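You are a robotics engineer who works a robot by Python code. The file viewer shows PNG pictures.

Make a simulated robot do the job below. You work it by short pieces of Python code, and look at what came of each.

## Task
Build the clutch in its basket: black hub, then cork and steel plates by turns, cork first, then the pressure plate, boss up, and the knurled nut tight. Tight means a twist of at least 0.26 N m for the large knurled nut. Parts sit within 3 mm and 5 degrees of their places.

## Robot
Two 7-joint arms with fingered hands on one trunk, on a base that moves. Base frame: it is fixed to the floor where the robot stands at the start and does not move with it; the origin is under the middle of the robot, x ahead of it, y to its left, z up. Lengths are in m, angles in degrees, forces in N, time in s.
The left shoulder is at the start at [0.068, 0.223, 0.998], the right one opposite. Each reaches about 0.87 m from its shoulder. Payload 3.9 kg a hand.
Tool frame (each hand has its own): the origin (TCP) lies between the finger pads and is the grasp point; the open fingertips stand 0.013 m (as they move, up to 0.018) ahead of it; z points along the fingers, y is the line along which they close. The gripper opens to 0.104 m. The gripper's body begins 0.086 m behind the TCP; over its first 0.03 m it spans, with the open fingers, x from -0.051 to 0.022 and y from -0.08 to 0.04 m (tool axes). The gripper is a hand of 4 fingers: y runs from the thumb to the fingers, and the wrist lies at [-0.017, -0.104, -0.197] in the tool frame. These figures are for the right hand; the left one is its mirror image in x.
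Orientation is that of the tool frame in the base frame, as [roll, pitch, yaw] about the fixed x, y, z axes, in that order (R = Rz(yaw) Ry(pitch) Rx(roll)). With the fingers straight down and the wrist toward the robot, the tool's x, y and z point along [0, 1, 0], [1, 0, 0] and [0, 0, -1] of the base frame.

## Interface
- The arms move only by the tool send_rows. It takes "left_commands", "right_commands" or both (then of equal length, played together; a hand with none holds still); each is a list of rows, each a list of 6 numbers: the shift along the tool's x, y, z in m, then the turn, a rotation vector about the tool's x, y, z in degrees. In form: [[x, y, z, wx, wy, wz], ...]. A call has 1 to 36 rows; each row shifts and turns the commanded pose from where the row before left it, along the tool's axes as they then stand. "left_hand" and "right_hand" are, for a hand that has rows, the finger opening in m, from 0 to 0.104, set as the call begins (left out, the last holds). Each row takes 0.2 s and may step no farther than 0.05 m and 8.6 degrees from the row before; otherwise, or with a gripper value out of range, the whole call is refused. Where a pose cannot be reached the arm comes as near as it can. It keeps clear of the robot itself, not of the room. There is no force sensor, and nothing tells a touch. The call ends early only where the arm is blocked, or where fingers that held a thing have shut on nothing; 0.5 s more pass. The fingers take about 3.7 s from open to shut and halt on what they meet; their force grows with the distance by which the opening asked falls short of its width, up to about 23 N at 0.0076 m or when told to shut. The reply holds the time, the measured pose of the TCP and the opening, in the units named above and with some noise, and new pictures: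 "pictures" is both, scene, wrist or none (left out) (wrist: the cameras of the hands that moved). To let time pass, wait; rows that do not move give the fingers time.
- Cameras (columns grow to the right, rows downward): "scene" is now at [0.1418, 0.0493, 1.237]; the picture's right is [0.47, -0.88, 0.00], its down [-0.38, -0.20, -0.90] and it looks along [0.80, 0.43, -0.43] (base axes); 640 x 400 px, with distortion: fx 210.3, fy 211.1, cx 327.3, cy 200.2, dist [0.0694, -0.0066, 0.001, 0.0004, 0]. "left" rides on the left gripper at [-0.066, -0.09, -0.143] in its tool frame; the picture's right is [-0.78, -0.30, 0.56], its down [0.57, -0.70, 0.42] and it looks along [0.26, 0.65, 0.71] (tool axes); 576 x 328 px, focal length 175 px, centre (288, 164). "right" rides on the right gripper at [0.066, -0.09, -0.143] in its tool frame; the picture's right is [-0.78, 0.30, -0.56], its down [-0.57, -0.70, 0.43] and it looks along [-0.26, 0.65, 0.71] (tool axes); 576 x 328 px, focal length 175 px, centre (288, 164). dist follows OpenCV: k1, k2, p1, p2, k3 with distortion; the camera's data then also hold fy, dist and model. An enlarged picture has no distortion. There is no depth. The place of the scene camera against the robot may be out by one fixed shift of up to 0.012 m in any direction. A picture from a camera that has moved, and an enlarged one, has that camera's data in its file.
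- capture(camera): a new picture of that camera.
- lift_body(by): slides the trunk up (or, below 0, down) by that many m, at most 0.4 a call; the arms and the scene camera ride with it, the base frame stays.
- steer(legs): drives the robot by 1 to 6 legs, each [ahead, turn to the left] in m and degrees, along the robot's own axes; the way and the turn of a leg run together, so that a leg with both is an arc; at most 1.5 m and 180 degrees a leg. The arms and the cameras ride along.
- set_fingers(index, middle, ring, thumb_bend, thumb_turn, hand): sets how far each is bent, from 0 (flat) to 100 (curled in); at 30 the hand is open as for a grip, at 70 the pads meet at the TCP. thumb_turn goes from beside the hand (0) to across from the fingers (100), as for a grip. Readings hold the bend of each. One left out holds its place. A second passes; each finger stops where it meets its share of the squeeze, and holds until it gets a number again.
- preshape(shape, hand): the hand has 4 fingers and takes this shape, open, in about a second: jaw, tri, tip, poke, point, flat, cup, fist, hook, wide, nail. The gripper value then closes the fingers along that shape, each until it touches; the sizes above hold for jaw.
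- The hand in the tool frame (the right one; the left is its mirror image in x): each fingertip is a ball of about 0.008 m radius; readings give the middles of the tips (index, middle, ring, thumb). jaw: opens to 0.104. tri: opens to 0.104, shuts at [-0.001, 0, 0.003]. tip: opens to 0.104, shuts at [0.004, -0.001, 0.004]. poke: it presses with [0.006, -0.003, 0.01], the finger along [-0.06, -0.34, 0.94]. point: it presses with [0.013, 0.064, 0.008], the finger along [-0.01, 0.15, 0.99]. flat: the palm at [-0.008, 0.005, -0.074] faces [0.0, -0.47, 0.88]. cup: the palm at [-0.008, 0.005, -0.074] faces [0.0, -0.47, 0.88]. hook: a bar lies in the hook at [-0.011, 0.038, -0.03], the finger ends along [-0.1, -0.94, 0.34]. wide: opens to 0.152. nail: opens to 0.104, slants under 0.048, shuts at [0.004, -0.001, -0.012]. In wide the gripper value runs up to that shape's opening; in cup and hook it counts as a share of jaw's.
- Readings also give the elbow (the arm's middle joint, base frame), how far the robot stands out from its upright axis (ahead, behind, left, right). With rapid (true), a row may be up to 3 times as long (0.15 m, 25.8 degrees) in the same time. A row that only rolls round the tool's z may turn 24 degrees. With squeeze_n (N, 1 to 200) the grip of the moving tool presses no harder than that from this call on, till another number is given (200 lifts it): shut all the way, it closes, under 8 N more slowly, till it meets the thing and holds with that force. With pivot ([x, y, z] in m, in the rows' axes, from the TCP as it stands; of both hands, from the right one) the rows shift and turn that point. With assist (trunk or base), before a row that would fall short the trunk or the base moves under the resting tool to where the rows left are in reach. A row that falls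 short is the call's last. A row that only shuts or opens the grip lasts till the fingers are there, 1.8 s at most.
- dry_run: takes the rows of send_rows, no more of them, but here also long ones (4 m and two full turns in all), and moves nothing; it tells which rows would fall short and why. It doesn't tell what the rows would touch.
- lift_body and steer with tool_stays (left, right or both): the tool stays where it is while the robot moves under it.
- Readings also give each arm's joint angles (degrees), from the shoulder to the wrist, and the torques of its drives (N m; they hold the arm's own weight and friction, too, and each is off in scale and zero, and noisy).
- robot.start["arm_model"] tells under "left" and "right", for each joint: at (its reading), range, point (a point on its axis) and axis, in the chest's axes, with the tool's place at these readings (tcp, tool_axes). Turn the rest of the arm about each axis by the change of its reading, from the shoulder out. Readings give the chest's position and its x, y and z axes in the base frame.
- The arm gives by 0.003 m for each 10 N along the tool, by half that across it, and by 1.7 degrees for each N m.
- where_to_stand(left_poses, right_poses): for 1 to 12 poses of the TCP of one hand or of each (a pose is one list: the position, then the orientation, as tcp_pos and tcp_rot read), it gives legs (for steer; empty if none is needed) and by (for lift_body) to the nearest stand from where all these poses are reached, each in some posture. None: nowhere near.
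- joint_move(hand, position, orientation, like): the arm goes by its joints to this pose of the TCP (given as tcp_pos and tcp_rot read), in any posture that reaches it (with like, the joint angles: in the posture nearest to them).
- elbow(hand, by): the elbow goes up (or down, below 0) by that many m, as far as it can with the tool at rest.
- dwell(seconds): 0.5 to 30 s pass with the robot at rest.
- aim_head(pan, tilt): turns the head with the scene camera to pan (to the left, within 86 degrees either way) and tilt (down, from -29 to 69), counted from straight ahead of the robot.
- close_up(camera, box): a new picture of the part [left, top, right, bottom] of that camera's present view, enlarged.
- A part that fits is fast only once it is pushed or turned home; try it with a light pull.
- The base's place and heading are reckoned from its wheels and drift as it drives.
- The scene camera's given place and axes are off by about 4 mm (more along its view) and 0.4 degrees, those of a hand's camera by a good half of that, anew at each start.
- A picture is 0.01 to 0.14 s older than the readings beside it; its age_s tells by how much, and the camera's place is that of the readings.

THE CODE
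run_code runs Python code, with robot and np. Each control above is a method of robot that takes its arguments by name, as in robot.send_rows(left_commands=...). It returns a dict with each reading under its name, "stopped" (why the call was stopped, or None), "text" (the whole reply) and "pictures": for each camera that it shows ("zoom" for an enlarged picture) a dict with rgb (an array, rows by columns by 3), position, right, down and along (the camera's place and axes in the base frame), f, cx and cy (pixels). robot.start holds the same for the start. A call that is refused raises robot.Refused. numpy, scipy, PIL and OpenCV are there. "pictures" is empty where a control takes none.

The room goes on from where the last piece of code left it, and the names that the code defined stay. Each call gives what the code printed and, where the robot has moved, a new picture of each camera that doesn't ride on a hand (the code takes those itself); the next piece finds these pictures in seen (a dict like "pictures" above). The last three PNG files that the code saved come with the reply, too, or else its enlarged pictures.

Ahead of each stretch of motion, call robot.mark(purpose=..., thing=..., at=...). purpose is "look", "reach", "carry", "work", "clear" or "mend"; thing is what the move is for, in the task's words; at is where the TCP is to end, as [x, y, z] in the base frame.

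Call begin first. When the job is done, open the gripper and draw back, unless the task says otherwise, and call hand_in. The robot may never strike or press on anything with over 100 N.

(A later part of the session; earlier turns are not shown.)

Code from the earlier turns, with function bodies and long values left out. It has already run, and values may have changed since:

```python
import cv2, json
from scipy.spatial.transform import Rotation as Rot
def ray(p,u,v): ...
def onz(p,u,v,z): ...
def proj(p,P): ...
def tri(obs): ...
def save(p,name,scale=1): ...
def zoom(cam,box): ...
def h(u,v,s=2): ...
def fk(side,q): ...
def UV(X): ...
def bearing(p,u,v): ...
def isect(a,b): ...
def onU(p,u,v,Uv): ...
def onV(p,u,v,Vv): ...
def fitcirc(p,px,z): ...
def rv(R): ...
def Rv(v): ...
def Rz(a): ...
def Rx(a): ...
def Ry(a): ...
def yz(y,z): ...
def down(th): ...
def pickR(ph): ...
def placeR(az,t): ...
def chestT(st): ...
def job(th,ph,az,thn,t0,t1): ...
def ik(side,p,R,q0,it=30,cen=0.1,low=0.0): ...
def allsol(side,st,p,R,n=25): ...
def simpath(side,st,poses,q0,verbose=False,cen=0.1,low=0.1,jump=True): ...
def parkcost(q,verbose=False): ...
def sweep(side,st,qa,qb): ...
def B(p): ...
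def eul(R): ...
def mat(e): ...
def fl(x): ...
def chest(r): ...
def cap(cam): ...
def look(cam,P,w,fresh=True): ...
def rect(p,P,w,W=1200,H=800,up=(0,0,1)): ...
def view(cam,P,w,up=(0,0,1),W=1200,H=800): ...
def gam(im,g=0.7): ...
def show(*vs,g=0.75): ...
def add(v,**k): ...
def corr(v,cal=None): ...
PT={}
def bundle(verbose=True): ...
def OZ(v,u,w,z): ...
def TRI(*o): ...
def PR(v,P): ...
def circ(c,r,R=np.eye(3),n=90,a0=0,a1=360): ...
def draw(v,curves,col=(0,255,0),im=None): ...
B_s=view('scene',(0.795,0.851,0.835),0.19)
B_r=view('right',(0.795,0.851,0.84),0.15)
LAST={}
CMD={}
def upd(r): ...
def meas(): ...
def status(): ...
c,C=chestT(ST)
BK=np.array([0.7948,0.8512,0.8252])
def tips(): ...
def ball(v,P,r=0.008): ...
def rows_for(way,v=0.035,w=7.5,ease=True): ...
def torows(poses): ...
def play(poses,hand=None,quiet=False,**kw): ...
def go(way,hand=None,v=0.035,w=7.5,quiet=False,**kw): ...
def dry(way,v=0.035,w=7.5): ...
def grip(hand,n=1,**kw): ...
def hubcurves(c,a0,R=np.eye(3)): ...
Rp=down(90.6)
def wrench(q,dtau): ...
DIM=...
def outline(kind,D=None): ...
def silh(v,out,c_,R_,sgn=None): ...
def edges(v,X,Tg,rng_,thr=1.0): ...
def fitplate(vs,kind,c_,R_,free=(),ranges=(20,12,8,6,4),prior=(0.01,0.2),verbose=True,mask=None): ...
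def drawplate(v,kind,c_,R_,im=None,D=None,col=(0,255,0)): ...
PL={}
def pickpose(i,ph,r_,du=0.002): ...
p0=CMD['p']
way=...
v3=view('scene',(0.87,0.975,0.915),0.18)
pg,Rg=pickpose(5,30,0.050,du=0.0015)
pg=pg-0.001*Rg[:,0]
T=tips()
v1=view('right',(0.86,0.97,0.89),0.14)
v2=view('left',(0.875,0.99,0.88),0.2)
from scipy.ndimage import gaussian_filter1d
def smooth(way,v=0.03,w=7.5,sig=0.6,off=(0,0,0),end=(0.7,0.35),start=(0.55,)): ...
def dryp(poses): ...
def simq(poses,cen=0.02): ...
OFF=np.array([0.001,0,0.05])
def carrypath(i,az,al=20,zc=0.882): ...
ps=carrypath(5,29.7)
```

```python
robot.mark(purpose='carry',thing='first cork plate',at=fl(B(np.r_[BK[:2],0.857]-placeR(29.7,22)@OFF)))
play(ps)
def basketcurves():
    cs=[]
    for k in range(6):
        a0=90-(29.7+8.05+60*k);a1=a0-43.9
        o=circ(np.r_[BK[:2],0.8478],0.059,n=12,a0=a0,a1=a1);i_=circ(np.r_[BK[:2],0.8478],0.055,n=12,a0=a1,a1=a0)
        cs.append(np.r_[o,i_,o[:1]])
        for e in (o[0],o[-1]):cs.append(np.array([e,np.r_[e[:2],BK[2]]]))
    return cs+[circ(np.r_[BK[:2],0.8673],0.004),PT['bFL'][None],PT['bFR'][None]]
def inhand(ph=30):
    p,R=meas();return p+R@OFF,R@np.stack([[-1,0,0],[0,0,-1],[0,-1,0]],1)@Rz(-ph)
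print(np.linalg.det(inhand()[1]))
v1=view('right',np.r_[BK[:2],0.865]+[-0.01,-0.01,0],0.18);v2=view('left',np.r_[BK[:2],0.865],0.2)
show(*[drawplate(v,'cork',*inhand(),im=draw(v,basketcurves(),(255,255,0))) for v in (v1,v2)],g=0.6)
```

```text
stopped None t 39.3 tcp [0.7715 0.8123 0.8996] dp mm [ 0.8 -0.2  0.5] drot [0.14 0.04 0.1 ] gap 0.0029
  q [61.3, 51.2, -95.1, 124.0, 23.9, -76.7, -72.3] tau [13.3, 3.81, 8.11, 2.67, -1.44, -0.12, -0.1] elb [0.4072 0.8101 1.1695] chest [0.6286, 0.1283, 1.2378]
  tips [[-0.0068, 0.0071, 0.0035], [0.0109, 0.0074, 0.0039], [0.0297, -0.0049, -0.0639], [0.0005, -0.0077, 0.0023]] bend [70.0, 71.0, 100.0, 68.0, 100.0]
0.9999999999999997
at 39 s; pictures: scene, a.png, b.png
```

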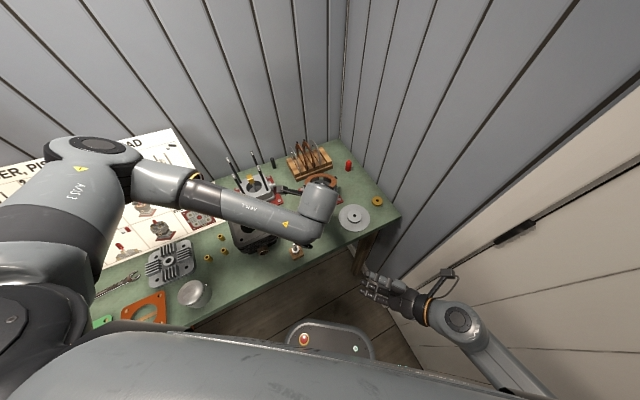

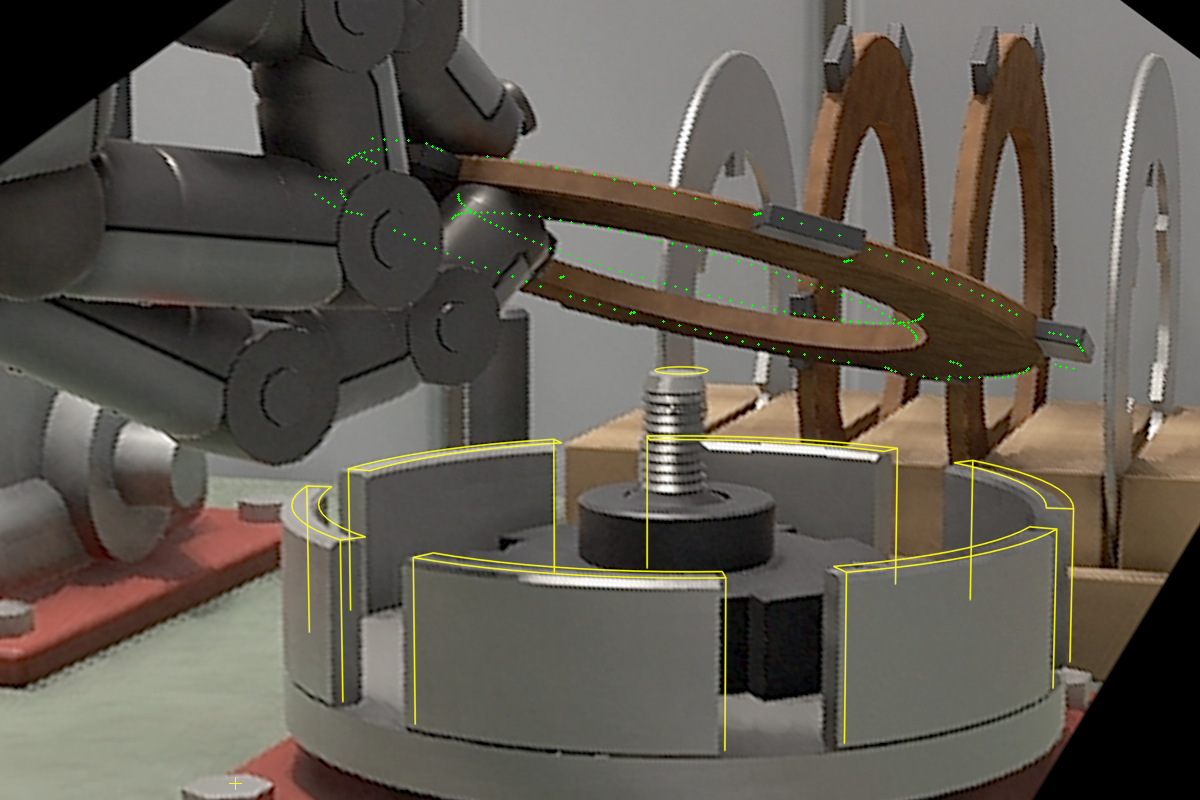

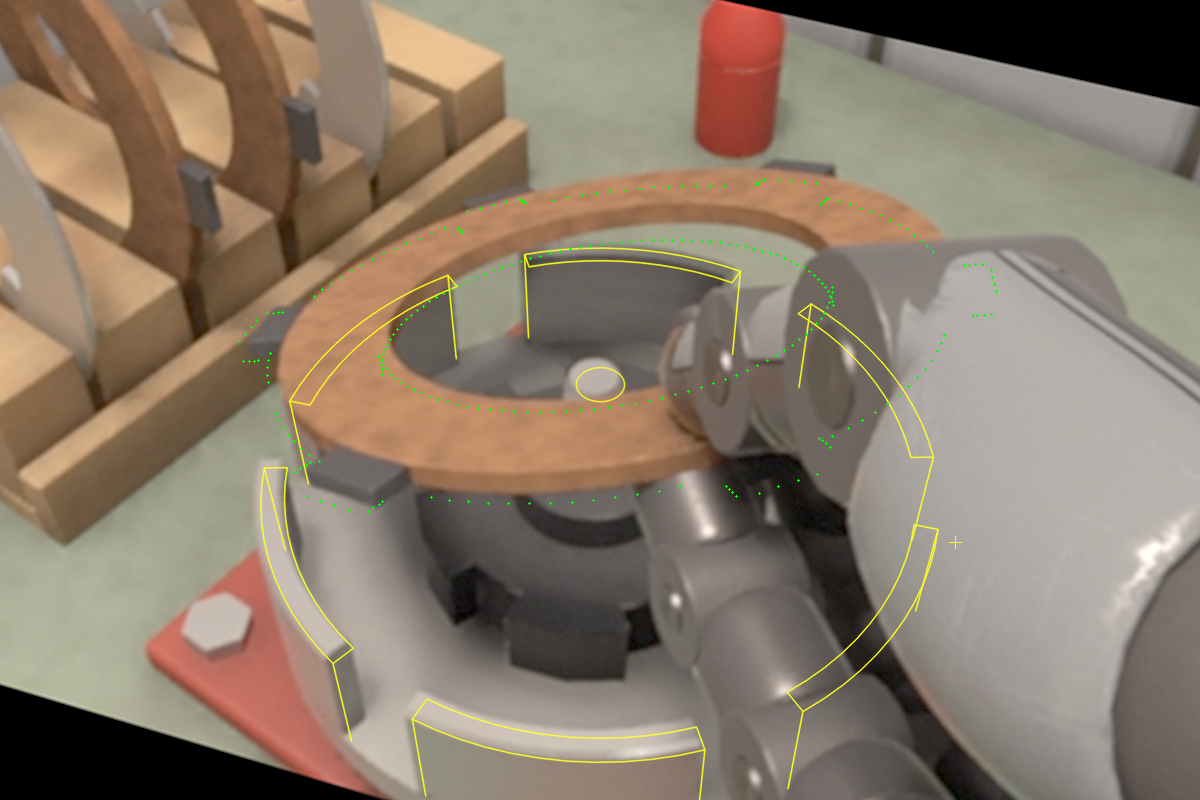

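```python
def gimg(rgb):
    g=cv2.GaussianBlur(np.log(cv2.cvtColor(np.asarray(rgb,np.uint8),cv2.COLOR_RGB2GRAY).astype(np.float32)+15),(0,0),2)
    gx=cv2.Sobel(g,cv2.CV_32F,1,0);gy=cv2.Sobel(g,cv2.CV_32F,0,1);m=np.hypot(gx,gy)
    ok=cv2.erode((np.asarray(rgb).sum(2)>0).astype(np.uint8),np.ones((15,15),np.uint8))
    return gx/(m+0.12)*ok,gy/(m+0.12)*ok
def shiftview(v,du,dv):
    d=np.linalg.norm(B(np.r_[BK[:2],0.84])-v['position'])
    v['position']=v['position']-(du*v['right']+dv*v['down'])*d/v['f'];return np.array([du,dv])*d/v['f']*1000
def register(v,verbose=True):
    H,W=v['rgb'].shape[:2];gx,gy=gimg(v['rgb']);N=28
    if v['cam'] in('scene','right'):
        ref={'scene':B_s,'right':B_r}[v['cam']]
        Kf=lambda p:np.array([[p['f'],0,p['cx']],[0,p['f'],p['cy']],[0,0,1]]);Rf=lambda p:np.stack([p['right'],p['down'],p['along']],1)
        n=v['along'];d=(B(np.r_[BK[:2],0.835])-v['position'])@n
        Hm=Kf(ref)@Rf(ref).T@(np.eye(3)+np.outer(v['position']-ref['position'],n)/d)@Rf(v)@np.linalg.inv(Kf(v))
        rx,ry=gimg(cv2.warpPerspective(ref['rgb'],Hm,(W,H),flags=cv2.INTER_LINEAR|cv2.WARP_INVERSE_MAP))
        m=np.zeros((H,W),np.uint8);cv2.fillConvexPoly(m,cv2.convexHull(np.r_[PR(v,circ(np.r_[BK[:2],0.852],0.064)),PR(v,circ(np.r_[BK[:2],0.805],0.08))].astype(np.int32)),1)
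        sc=cv2.matchTemplate(gx,(rx*m)[N:-N,N:-N],cv2.TM_CCORR)+cv2.matchTemplate(gy,(ry*m)[N:-N,N:-N],cv2.TM_CCORR)
    else:
        cs=[]
        for k in range(6):
            a0=90-(29.7+8.05+60*k);a1=a0-43.9
            for r_ in (0.059,0.055):
                for z_ in (0.8478,BK[2]):cs.append(circ(np.r_[BK[:2],z_],r_,n=14,a0=a0,a1=a1))
                for e in (cs[-1][0],cs[-1][-1]):cs.append(np.array([np.r_[e[:2],z_] for z_ in np.linspace(BK[2],0.8478,10)]))
        cs.append(circ(np.r_[BK[:2],0.8673],0.004,n=16))
        sc=np.zeros((2*N+1,2*N+1))
        for cu in cs:
            px=PR(v,cu);t=np.diff(px,axis=0);t/=np.linalg.norm(t,axis=1)[:,None];px=np.round((px[1:]+px[:-1])/2).astype(int)
            for (u_,v_),tt in zip(px,t):
                if N<=u_<W-N and N<=v_<H-N: sc+=(gx[v_-N:v_+N+1,u_-N:u_+N+1]*tt[1]-gy[v_-N:v_+N+1,u_-N:u_+N+1]*tt[0])**2
    j,i=np.unravel_index(sc.argmax(),sc.shape);s=shiftview(v,i-N,j-N)
    if verbose:print('reg',v['cam'],i-N,j-N,'mm',np.round(s,2))
    return v
v3=view('scene',np.r_[BK[:2],0.865]+[0.02,0.02,0],0.22)
for v in (v1,v2,v3):register(v)
c_,R_=inhand();p,R=meas()
Rd=R@Rx(3)@R.T
c_,R_,_=fitplate([v1,v2,v3],'cork',p+Rd@(c_-p)+[0.001,0,0],Rd@R_,ranges=(25,18,12,8,5))
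print('in tool',R.T@(c_-p),R.T@R_[:,2])
def toolplane(v,u,w,x):
    p,R=meas();o,d=ray(corr(v),u,w);o=R.T@(UV(o)-p);d=R.T@UV(d);return o+d*(x-o[0])/d[0]
print('DIP',toolplane(v1,452,326,0.019),toolplane(v1,452,384,0.019),'PIP',toolplane(v1,282,397,0.019),toolplane(v1,282,464,0.019),'ball',toolplane(v1,495,235,0.011),'nail',toolplane(v1,553,222,0.011),toolplane(v1,552,255,0.011),'ringPIP',toolplane(v1,392,238,0.042))
show(*[drawplate(v,'cork',c_,R_,im=draw(v,basketcurves(),(255,255,0))) for v in (v1,v2,v3)],g=0.6)
```

```text
reg right -6 4 mm [-0.92  0.62]
reg left -6 -6 mm [-1.08 -1.08]
reg scene 0 0 mm [0. 0.]
cork c [0.7972 0.8512 0.8851] n [0.1646 0.2648 0.9502] Y [-0.8432 -0.4621  0.2748] inl 278 / 810 {}
in tool [ 0.0031 -0.0022  0.0487] [ 0.0107 -0.9995 -0.0305]
DIP [ 0.019   0.0214 -0.0048] [ 0.019   0.0287 -0.0022] PIP [ 0.019   0.0371 -0.0284] [ 0.019   0.0452 -0.0257] ball [0.011  0.0066 0.0049] nail [0.011  0.0018 0.0144] [0.011  0.0062 0.0158] ringPIP [ 0.042   0.0169 -0.0359]
at 39 s; pictures: a.png, b.png, c.png
```

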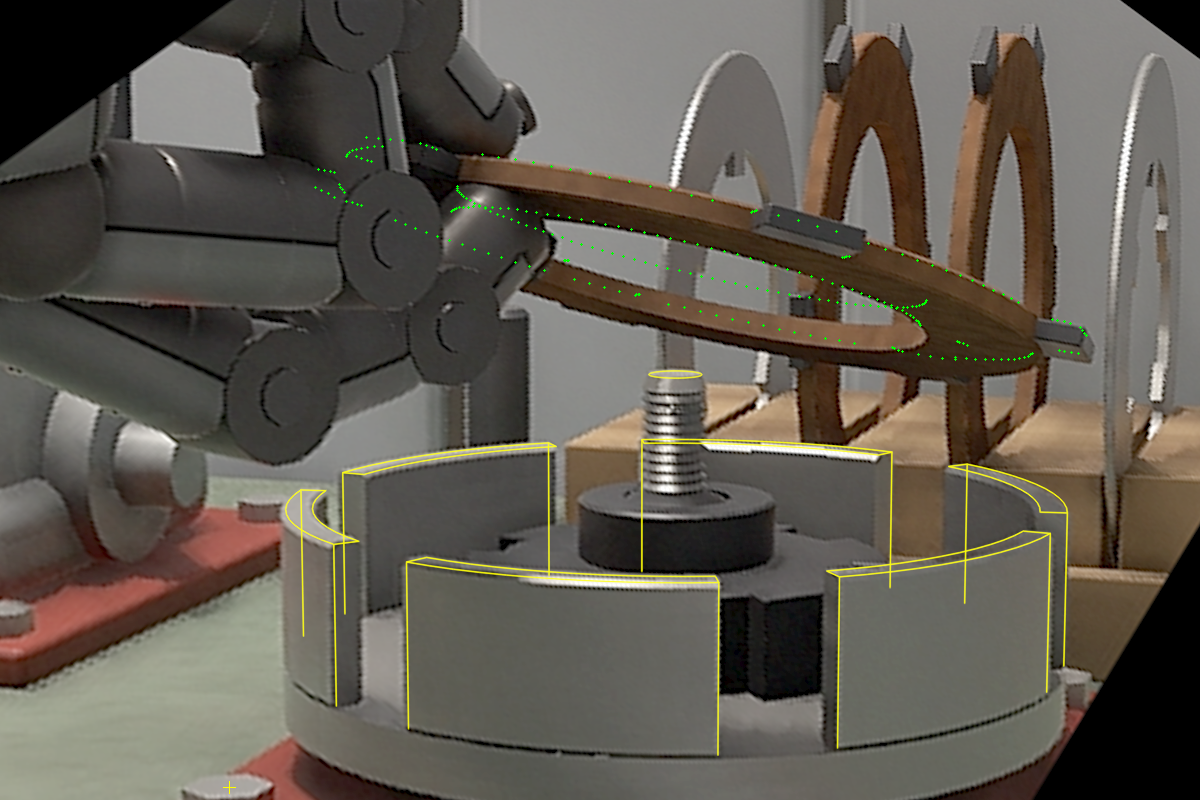

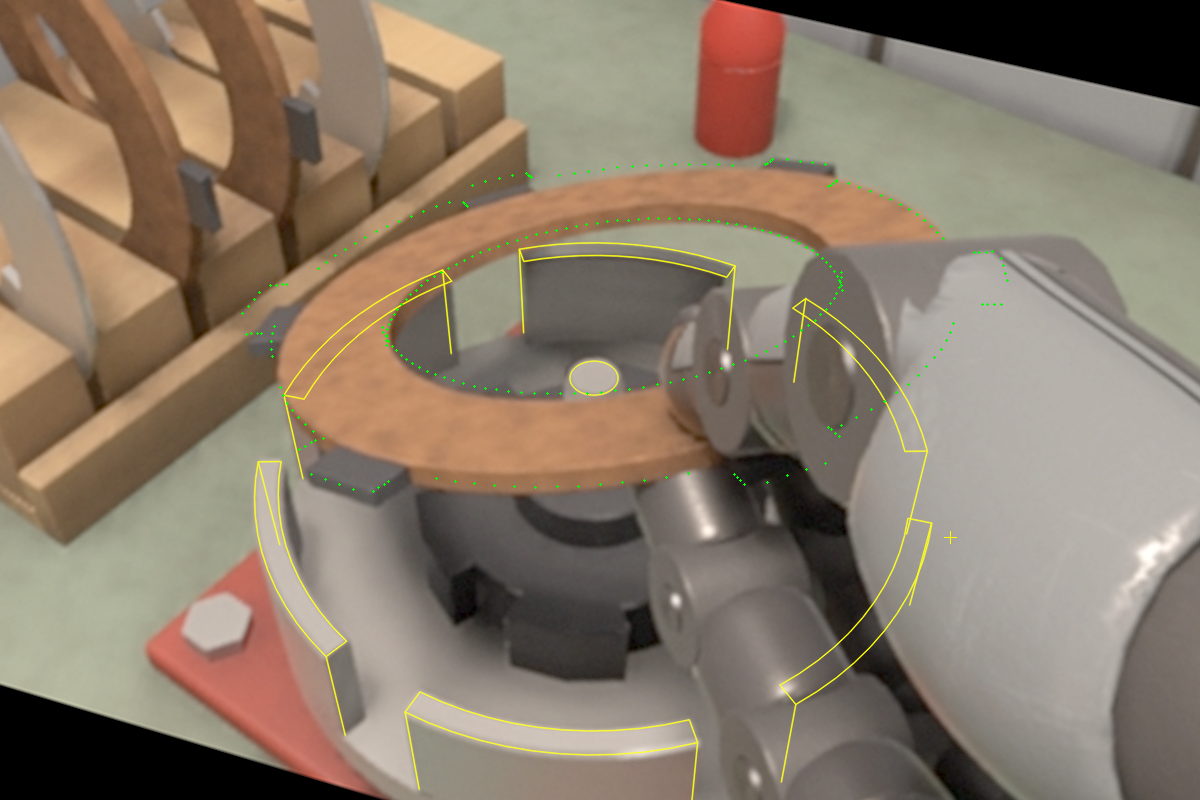

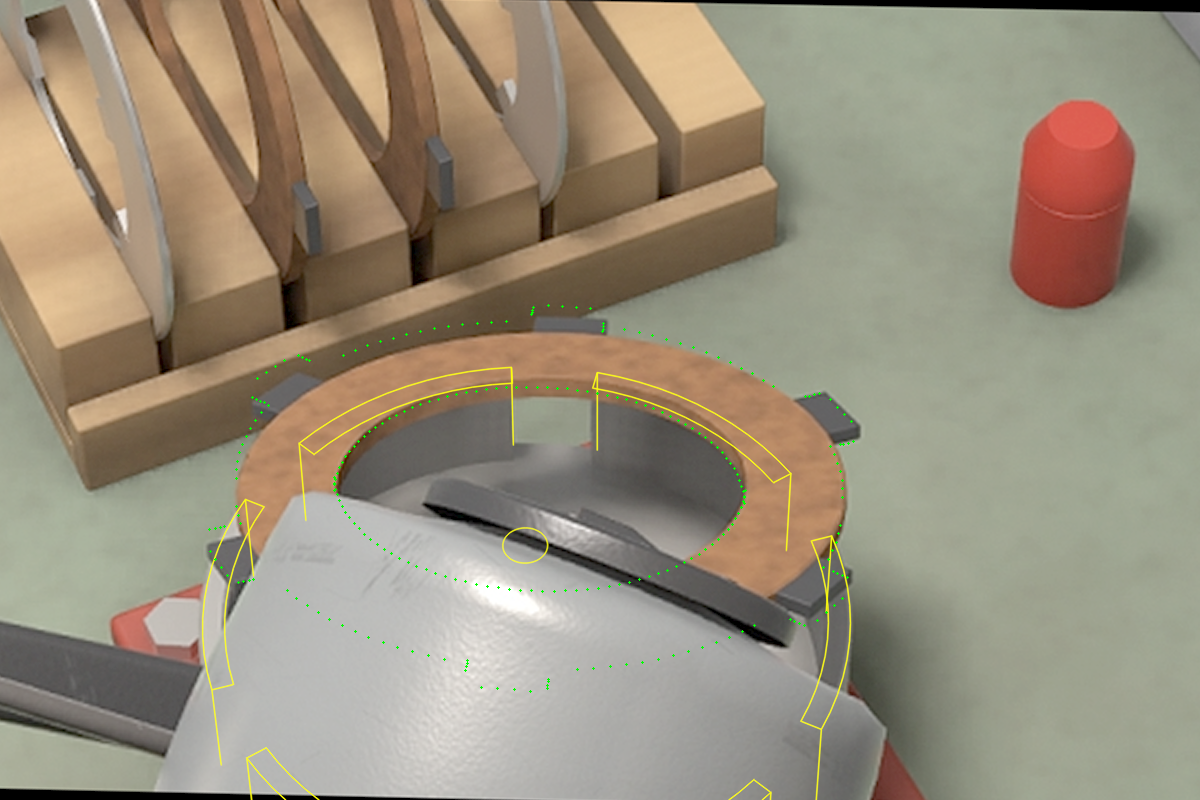

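```python
def score(vs,kind,c_,R_):
    out=outline(kind);s=0
    for v in vs:
        if 'g' not in v:v['g']=gimg(v['rgb'])
        X,Tg,_=silh(v,out,c_,R_);q,n,ok=edges(v,X,Tg,5);d=((PR(v,X)-q)*n).sum(1);s+=(np.exp(-0.5*(d/1.8)**2)*ok).sum()
    return s
def multifit(vs,kind,c_,R_,piv,rolls=(-6,-3,0,3,6),pitches=(-3,0,3),yaws=(0,)):
    R=meas()[1];best=[]
    for a in rolls:
        for b in pitches:
          for y_ in yaws:
            Rd=R@Rz(a)@Rx(b)@Ry(y_)@R.T;c2,R2,_=fitplate(vs,kind,piv+Rd@(c_-piv),Rd@R_,ranges=(18,12,8,5),verbose=False);best.append((score(vs,kind,c2,R2),c2,R2))
    best.sort(key=lambda x:-x[0]);print([round(b[0]) for b in best[:8]]);return best[0][1:]
def describe(c_,R_,az=29.7):
    A=Rz(-az);n=A.T@R_[:,2];d=A.T@(c_-BK)
    ts=[A.T@R_@[np.sin(np.radians(30+60*k)),np.cos(np.radians(30+60*k)),0] for k in range(6)];t=max(ts,key=lambda t:t[1])
    print('right %.1f far %.1f up %.1f mm; pitch %.1f roll(right down) %.1f yaw(cw) %.1f'%(*(d*1000),np.degrees(np.arctan2(n[1],n[2])),np.degrees(np.arcsin(n[0])),np.degrees(np.arctan2(t[0],t[1]))))
print(PR(v3,PT['rackFL']),PR(v3,PT['rBL']))
shiftview(v3,-4,0)
c_,R_=multifit([v1,v2,v3],'cork',*inhand(),meas()[0]);describe(c_,R_)
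p,R=meas();print('in tool',R.T@(c_-p),R.T@R_[:,2])
show(*[drawplate(v,'cork',c_,R_,im=draw(v,basketcurves(),(255,255,0))) for v in (v1,v2,v3)],g=0.6)
```

```text
[[ 91.7809 487.7534]] [[112.5084 621.6004]]
[562, 561, 359, 345, 335, 328, 308, 308]
right 3.6 far 0.7 up 58.3 mm; pitch 19.6 roll(right down) -1.7 yaw(cw) 0.4
in tool [ 0.0039 -0.0003  0.0503] [-0.0315 -0.9995 -0.0046]
at 39 s; pictures: a.png, b.png, c.png
```

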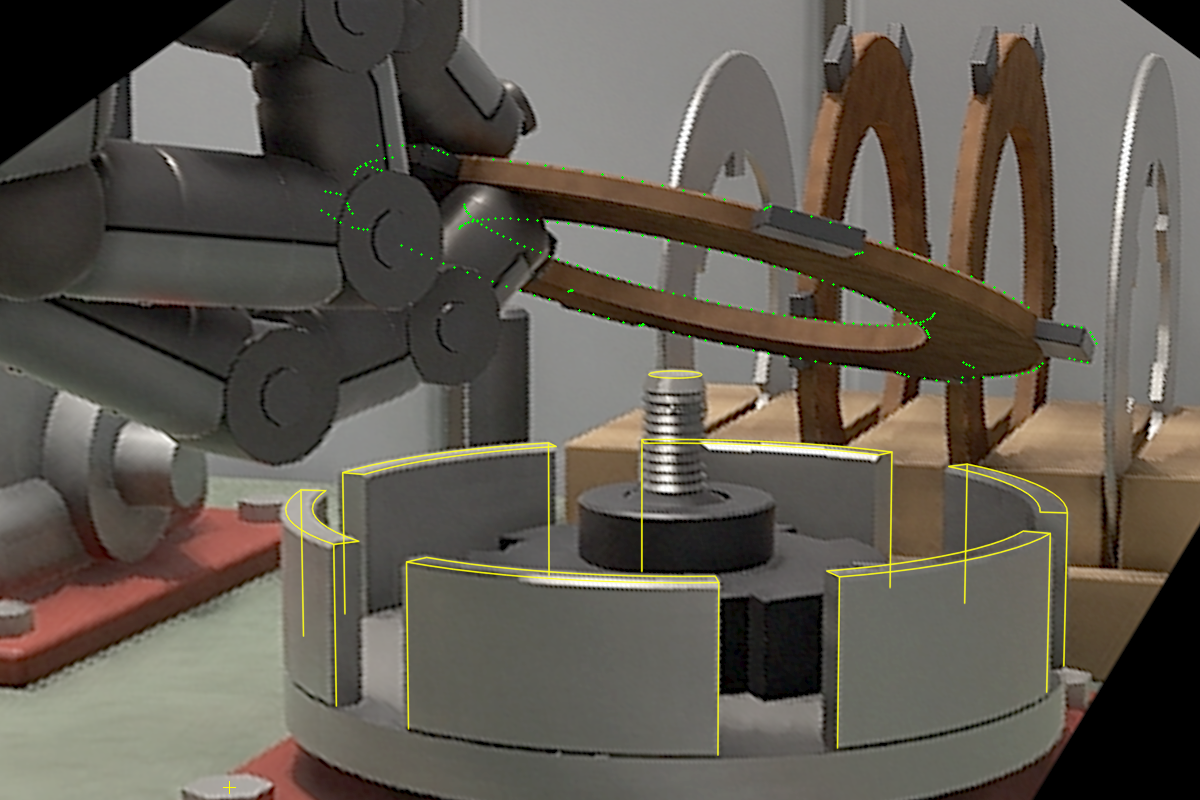

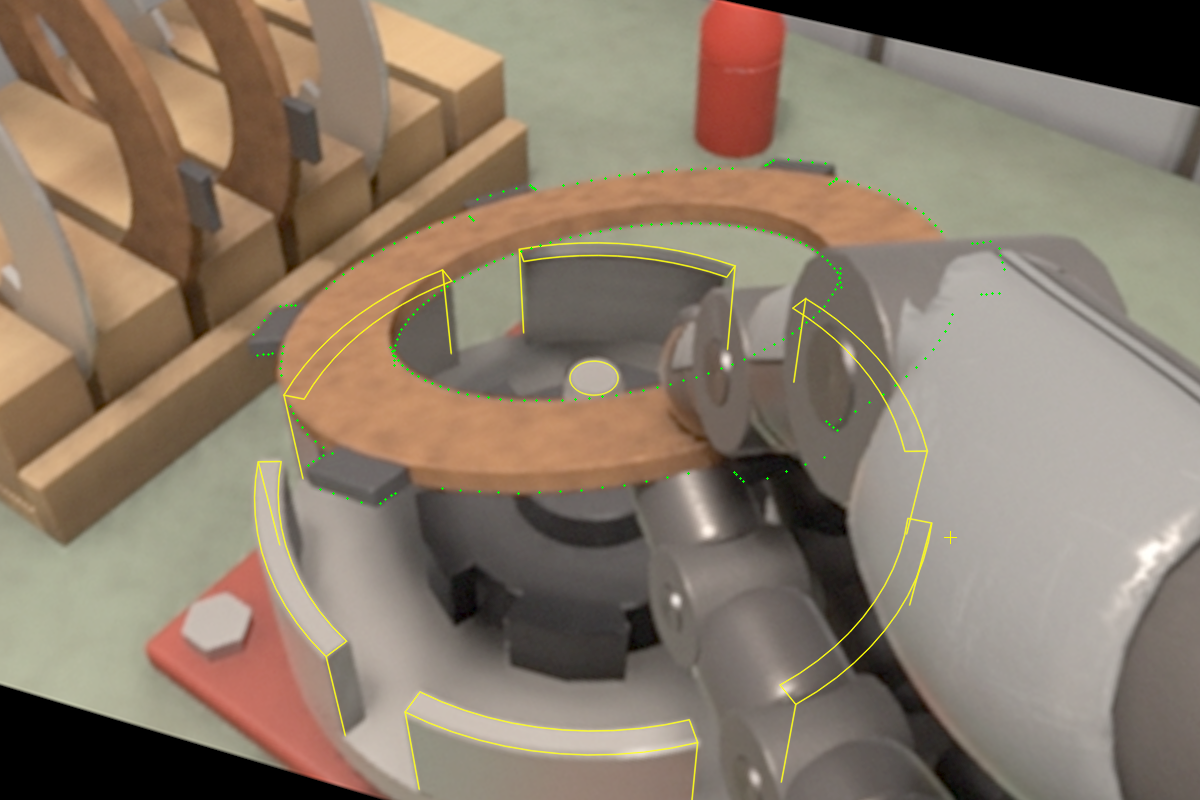

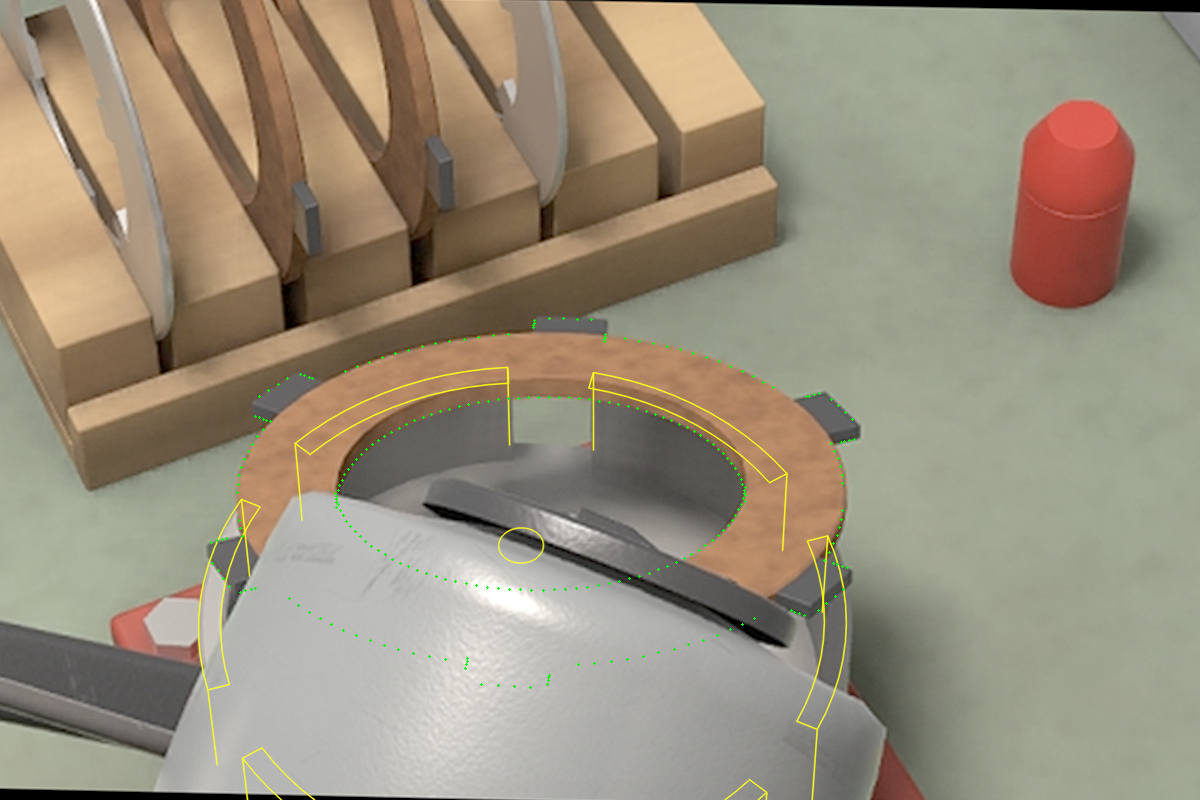

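```python
def target(c_,R_,right,far,z,pitch,az=29.7,yaw=0.0):
    A=Rz(-az);Rt=Rz(-az-yaw)@Rx(-pitch)
    Rt=min([Rt@Rz(30+60*k) for k in range(6)],key=lambda M:np.linalg.norm(rv(M@R_.T)))
    D=Rt@R_.T;ct=np.r_[BK[:2],z]+A@[right,far,0]
    return ct+D@(CMD['p']-c_),D@CMD['R'],ct,Rt
c_=c_-Rz(-29.7)@[0.0004,0,0]
pa,Ra,_,_=target(c_,R_,0,0.003,0.880,25)
pb,Rb,ct,Rt=target(c_,R_,0,0.003,0.867,27)
go([(pa,Ra),(pb,Rb)],v=0.008,w=4)
def three(z=0.855):
    return [register(v) for v in (view('right',np.r_[BK[:2],z]+[-0.01,-0.01,0],0.18),view('left',np.r_[BK[:2],z],0.19),view('scene',np.r_[BK[:2],z]+[0.01,0.01,0],0.2))]
def showfit(vs,kind,c_,R_): show(*[drawplate(v,kind,c_,R_,im=draw(v,basketcurves(),(255,255,0))) for v in vs],g=0.6)
vs=three()
c_,R_=multifit(vs[:2],'cork',ct,Rt,ct,rolls=(-1.5,0,1.5),pitches=(-1.5,0,1.5));describe(c_,R_);showfit(vs,'cork',c_,R_)
```

```text
stopped None t 40.6 tcp [0.771  0.8173 0.8907] dp mm [ 0.5 -0.8  1.2] drot [0.1  0.01 0.23] gap 0.0029
  q [63.2, 51.2, -92.8, 122.2, 35.5, -75.3, -78.4] tau [13.2, 3.82, 8.01, 2.4, -1.5, -0.19, -0.05] elb [0.4128 0.8101 1.1725] chest [0.6287, 0.1283, 1.2378]
  tips [[-0.0068, 0.0071, 0.0035], [0.0109, 0.0074, 0.0039], [0.0297, -0.0049, -0.0639], [0.0005, -0.0077, 0.0023]] bend [70.0, 71.0, 100.0, 68.0, 100.0]
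reg right -6 3 mm [-0.92  0.46]
reg left -12 0 mm [-2.  0.]
reg scene 0 1 mm [0.   0.17]
[350, 350, 349, 349, 349, 349, 348, 347]
right 0.1 far 2.3 up 42.8 mm; pitch 27.6 roll(right down) -0.1 yaw(cw) 0.1
at 41 s; pictures: scene, a.png, b.png, c.png
```

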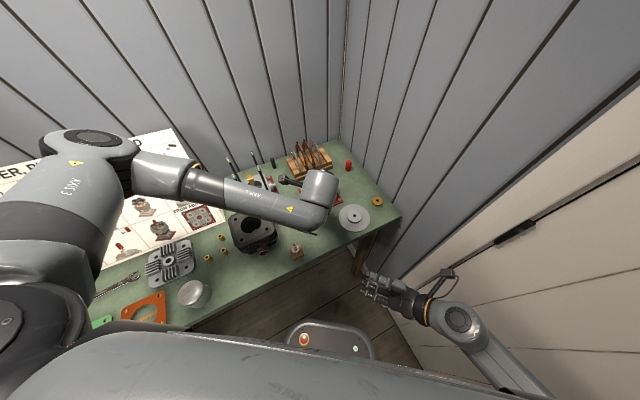

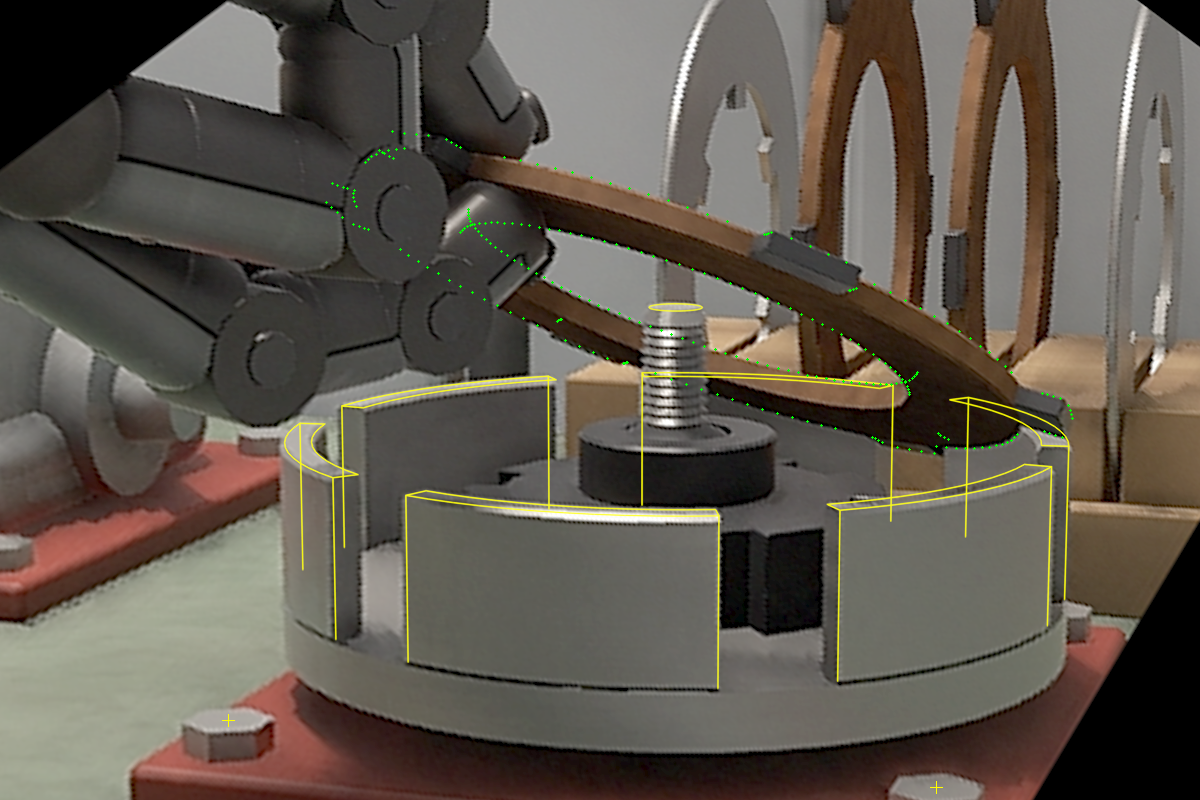

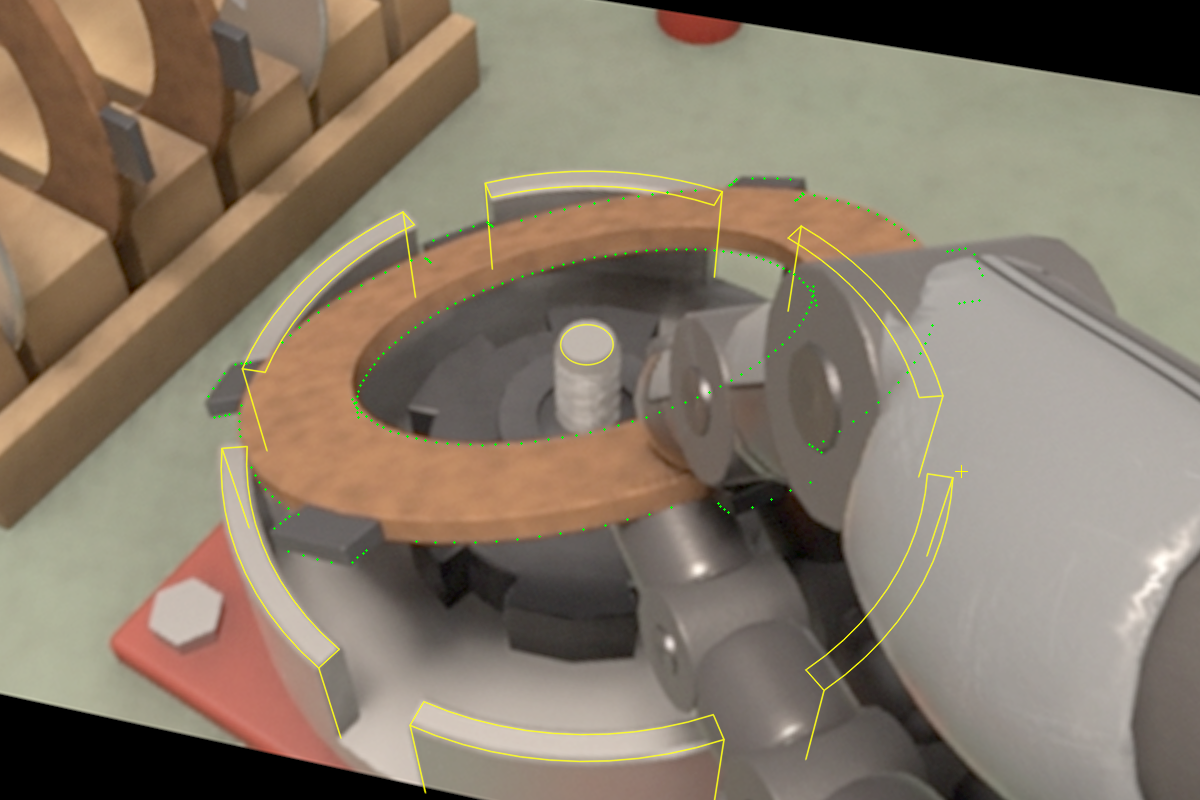

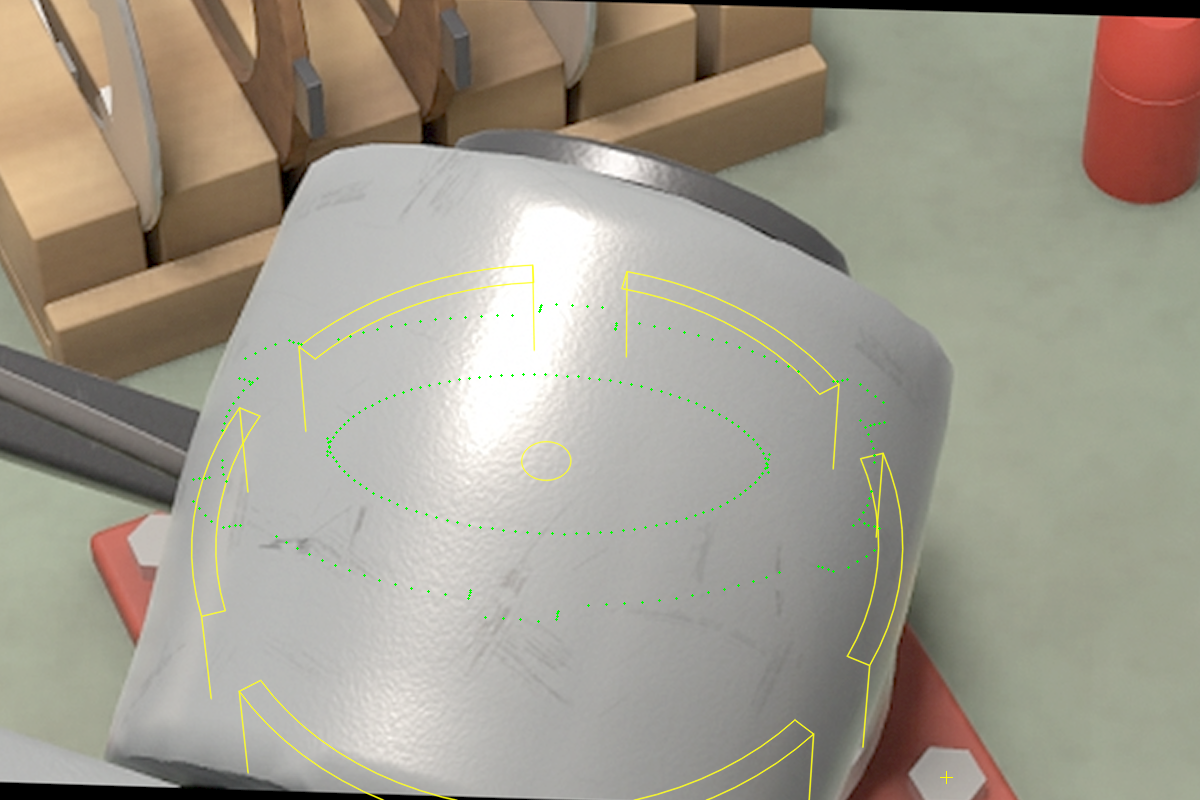

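```python
pb,Rb,ct,Rt=target(c_,R_,0,0.0031,0.8535,27.4)
pa=np.r_[pb[:2],CMD['p'][2]-0.002]
play([(pa,Rb),(pa*0.6+pb*0.4,Rb),(pa*0.2+pb*0.8,Rb),(pb,Rb)])
def two(z=0.855):
    return [register(v) for v in (view('right',np.r_[BK[:2],z]+[-0.01,-0.01,0],0.18),view('left',np.r_[BK[:2],z],0.19))]
vs=two()
c_,R_=multifit(vs[:2],'cork',ct,Rt,ct,rolls=(-1.5,0,1.5),pitches=(-1.5,0,1.5));describe(c_,R_);showfit(vs,'cork',c_,R_)
```

```text
stopped None t 41.7 tcp [0.7709 0.8177 0.8753] dp mm [-0.  -1.2 -0.4] drot [-0.08  0.01  0.22] gap 0.0029
  q [62.2, 50.2, -93.7, 120.3, 34.0, -74.2, -78.2] tau [13.31, 4.11, 8.02, 2.88, -1.48, -0.19, -0.11] elb [0.4151 0.8077 1.1688] chest [0.6287, 0.1283, 1.2378]
  tips [[-0.0068, 0.0071, 0.0035], [0.0109, 0.0074, 0.0039], [0.0297, -0.0049, -0.0639], [0.0005, -0.0077, 0.0023]] bend [70.0, 71.0, 100.0, 68.0, 100.0]
reg right -6 3 mm [-0.92  0.46]
reg left -5 7 mm [-0.83  1.17]
[320, 320, 320, 320, 319, 319, 319, 319]
right 0.3 far 3.0 up 28.8 mm; pitch 27.6 roll(right down) 0.0 yaw(cw) 0.4
at 42 s; pictures: scene, a.png, b.png
```

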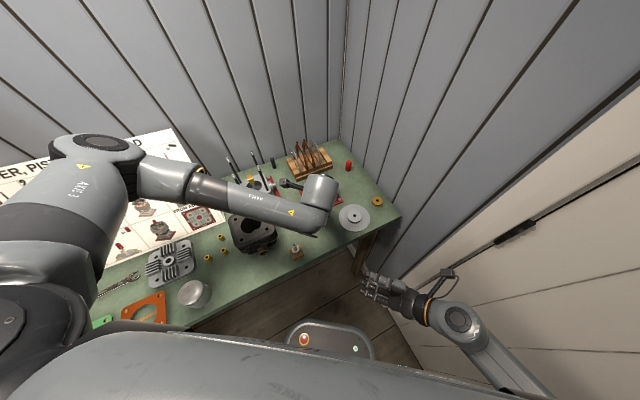

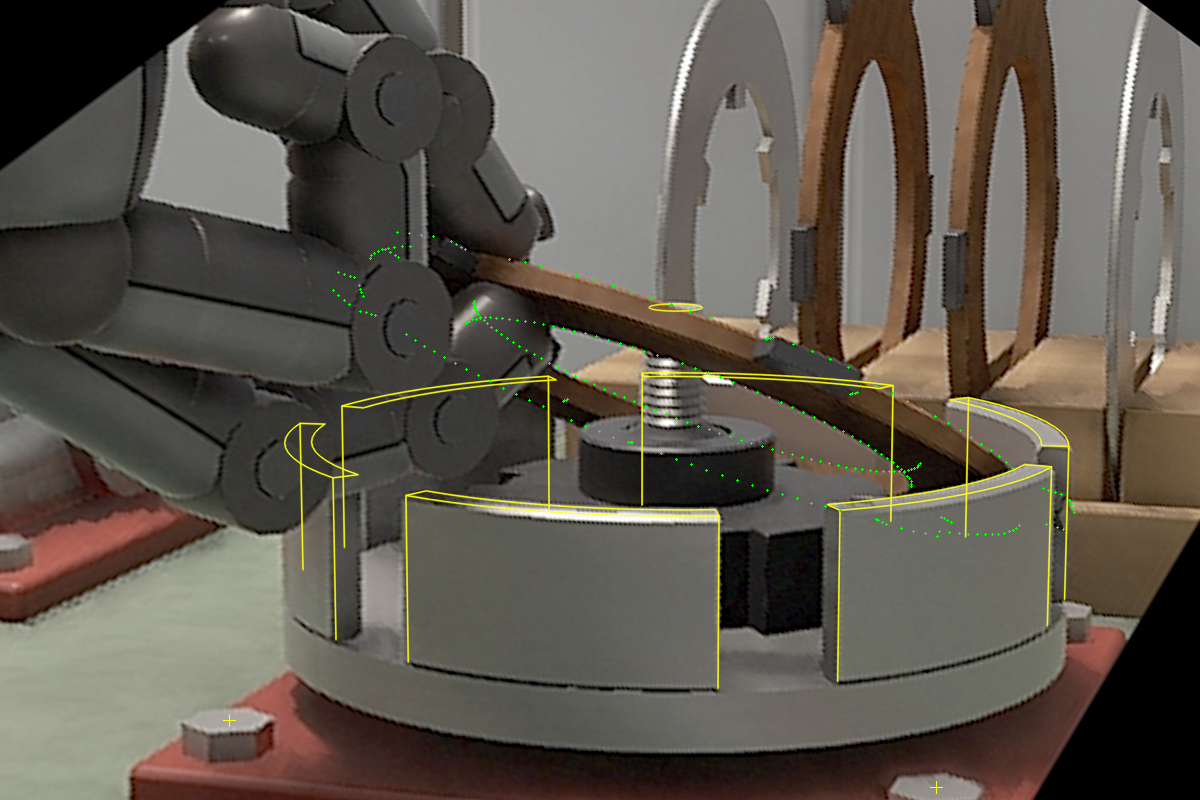

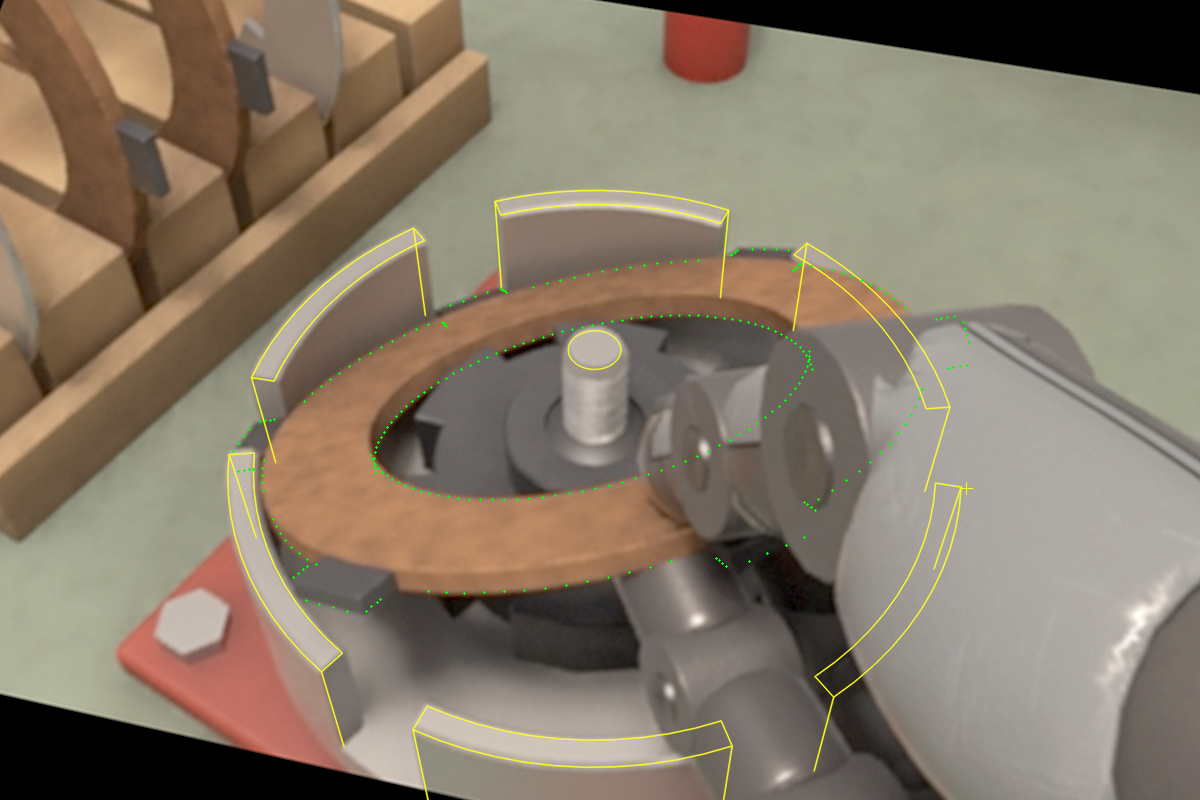

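```python
FAR=Rz(-29.7)@np.array([0,1.,0]);UP=np.array([0,0,1.])
p0,R0_=CMD['p'],CMD['R']
robot.mark(purpose='clear',thing='first cork plate',at=fl(B(p0-0.032*FAR)))
play([(p0+0.001*UP,R0_),(p0+0.003*UP,R0_),(p0+0.003*UP-0.002*FAR,R0_),(p0+0.003*UP-0.005*FAR,R0_)],hand=0.014)
vs=two()
c2,R2=multifit(vs[:2],'cork',c_-0.001*UP-0.001*FAR,R_,c_,rolls=(-2,0,2),pitches=(-2,0,2));describe(c2,R2);showfit(vs,'cork',c2,R2)
```

```text
stopped None t 42.8 tcp [0.7685 0.815  0.8793] dp mm [0.1 0.4 0.6] drot [-0.08  0.01  0.22] gap 0.0107
  q [62.1, 50.6, -93.7, 121.6, 33.7, -74.8, -77.7] tau [12.39, 4.58, 7.85, 2.37, -1.4, -0.25, -0.07] elb [0.4121 0.8076 1.1723] chest [0.6286, 0.1282, 1.2378]
  tips [[-0.0082, 0.0126, 0.0043], [0.0113, 0.0117, 0.0043], [0.0297, -0.0049, -0.0639], [0.0011, -0.0126, 0.0022]] bend [66.0, 67.0, 100.0, 66.0, 100.0]
reg right -6 4 mm [-0.92  0.61]
reg left -9 0 mm [-1.5  0. ]
[317, 314, 314, 313, 313, 310, 282, 235]
right 0.2 far 1.8 up 27.0 mm; pitch 26.2 roll(right down) 0.1 yaw(cw) 0.4
at 43 s; pictures: scene, a.png, b.png
```

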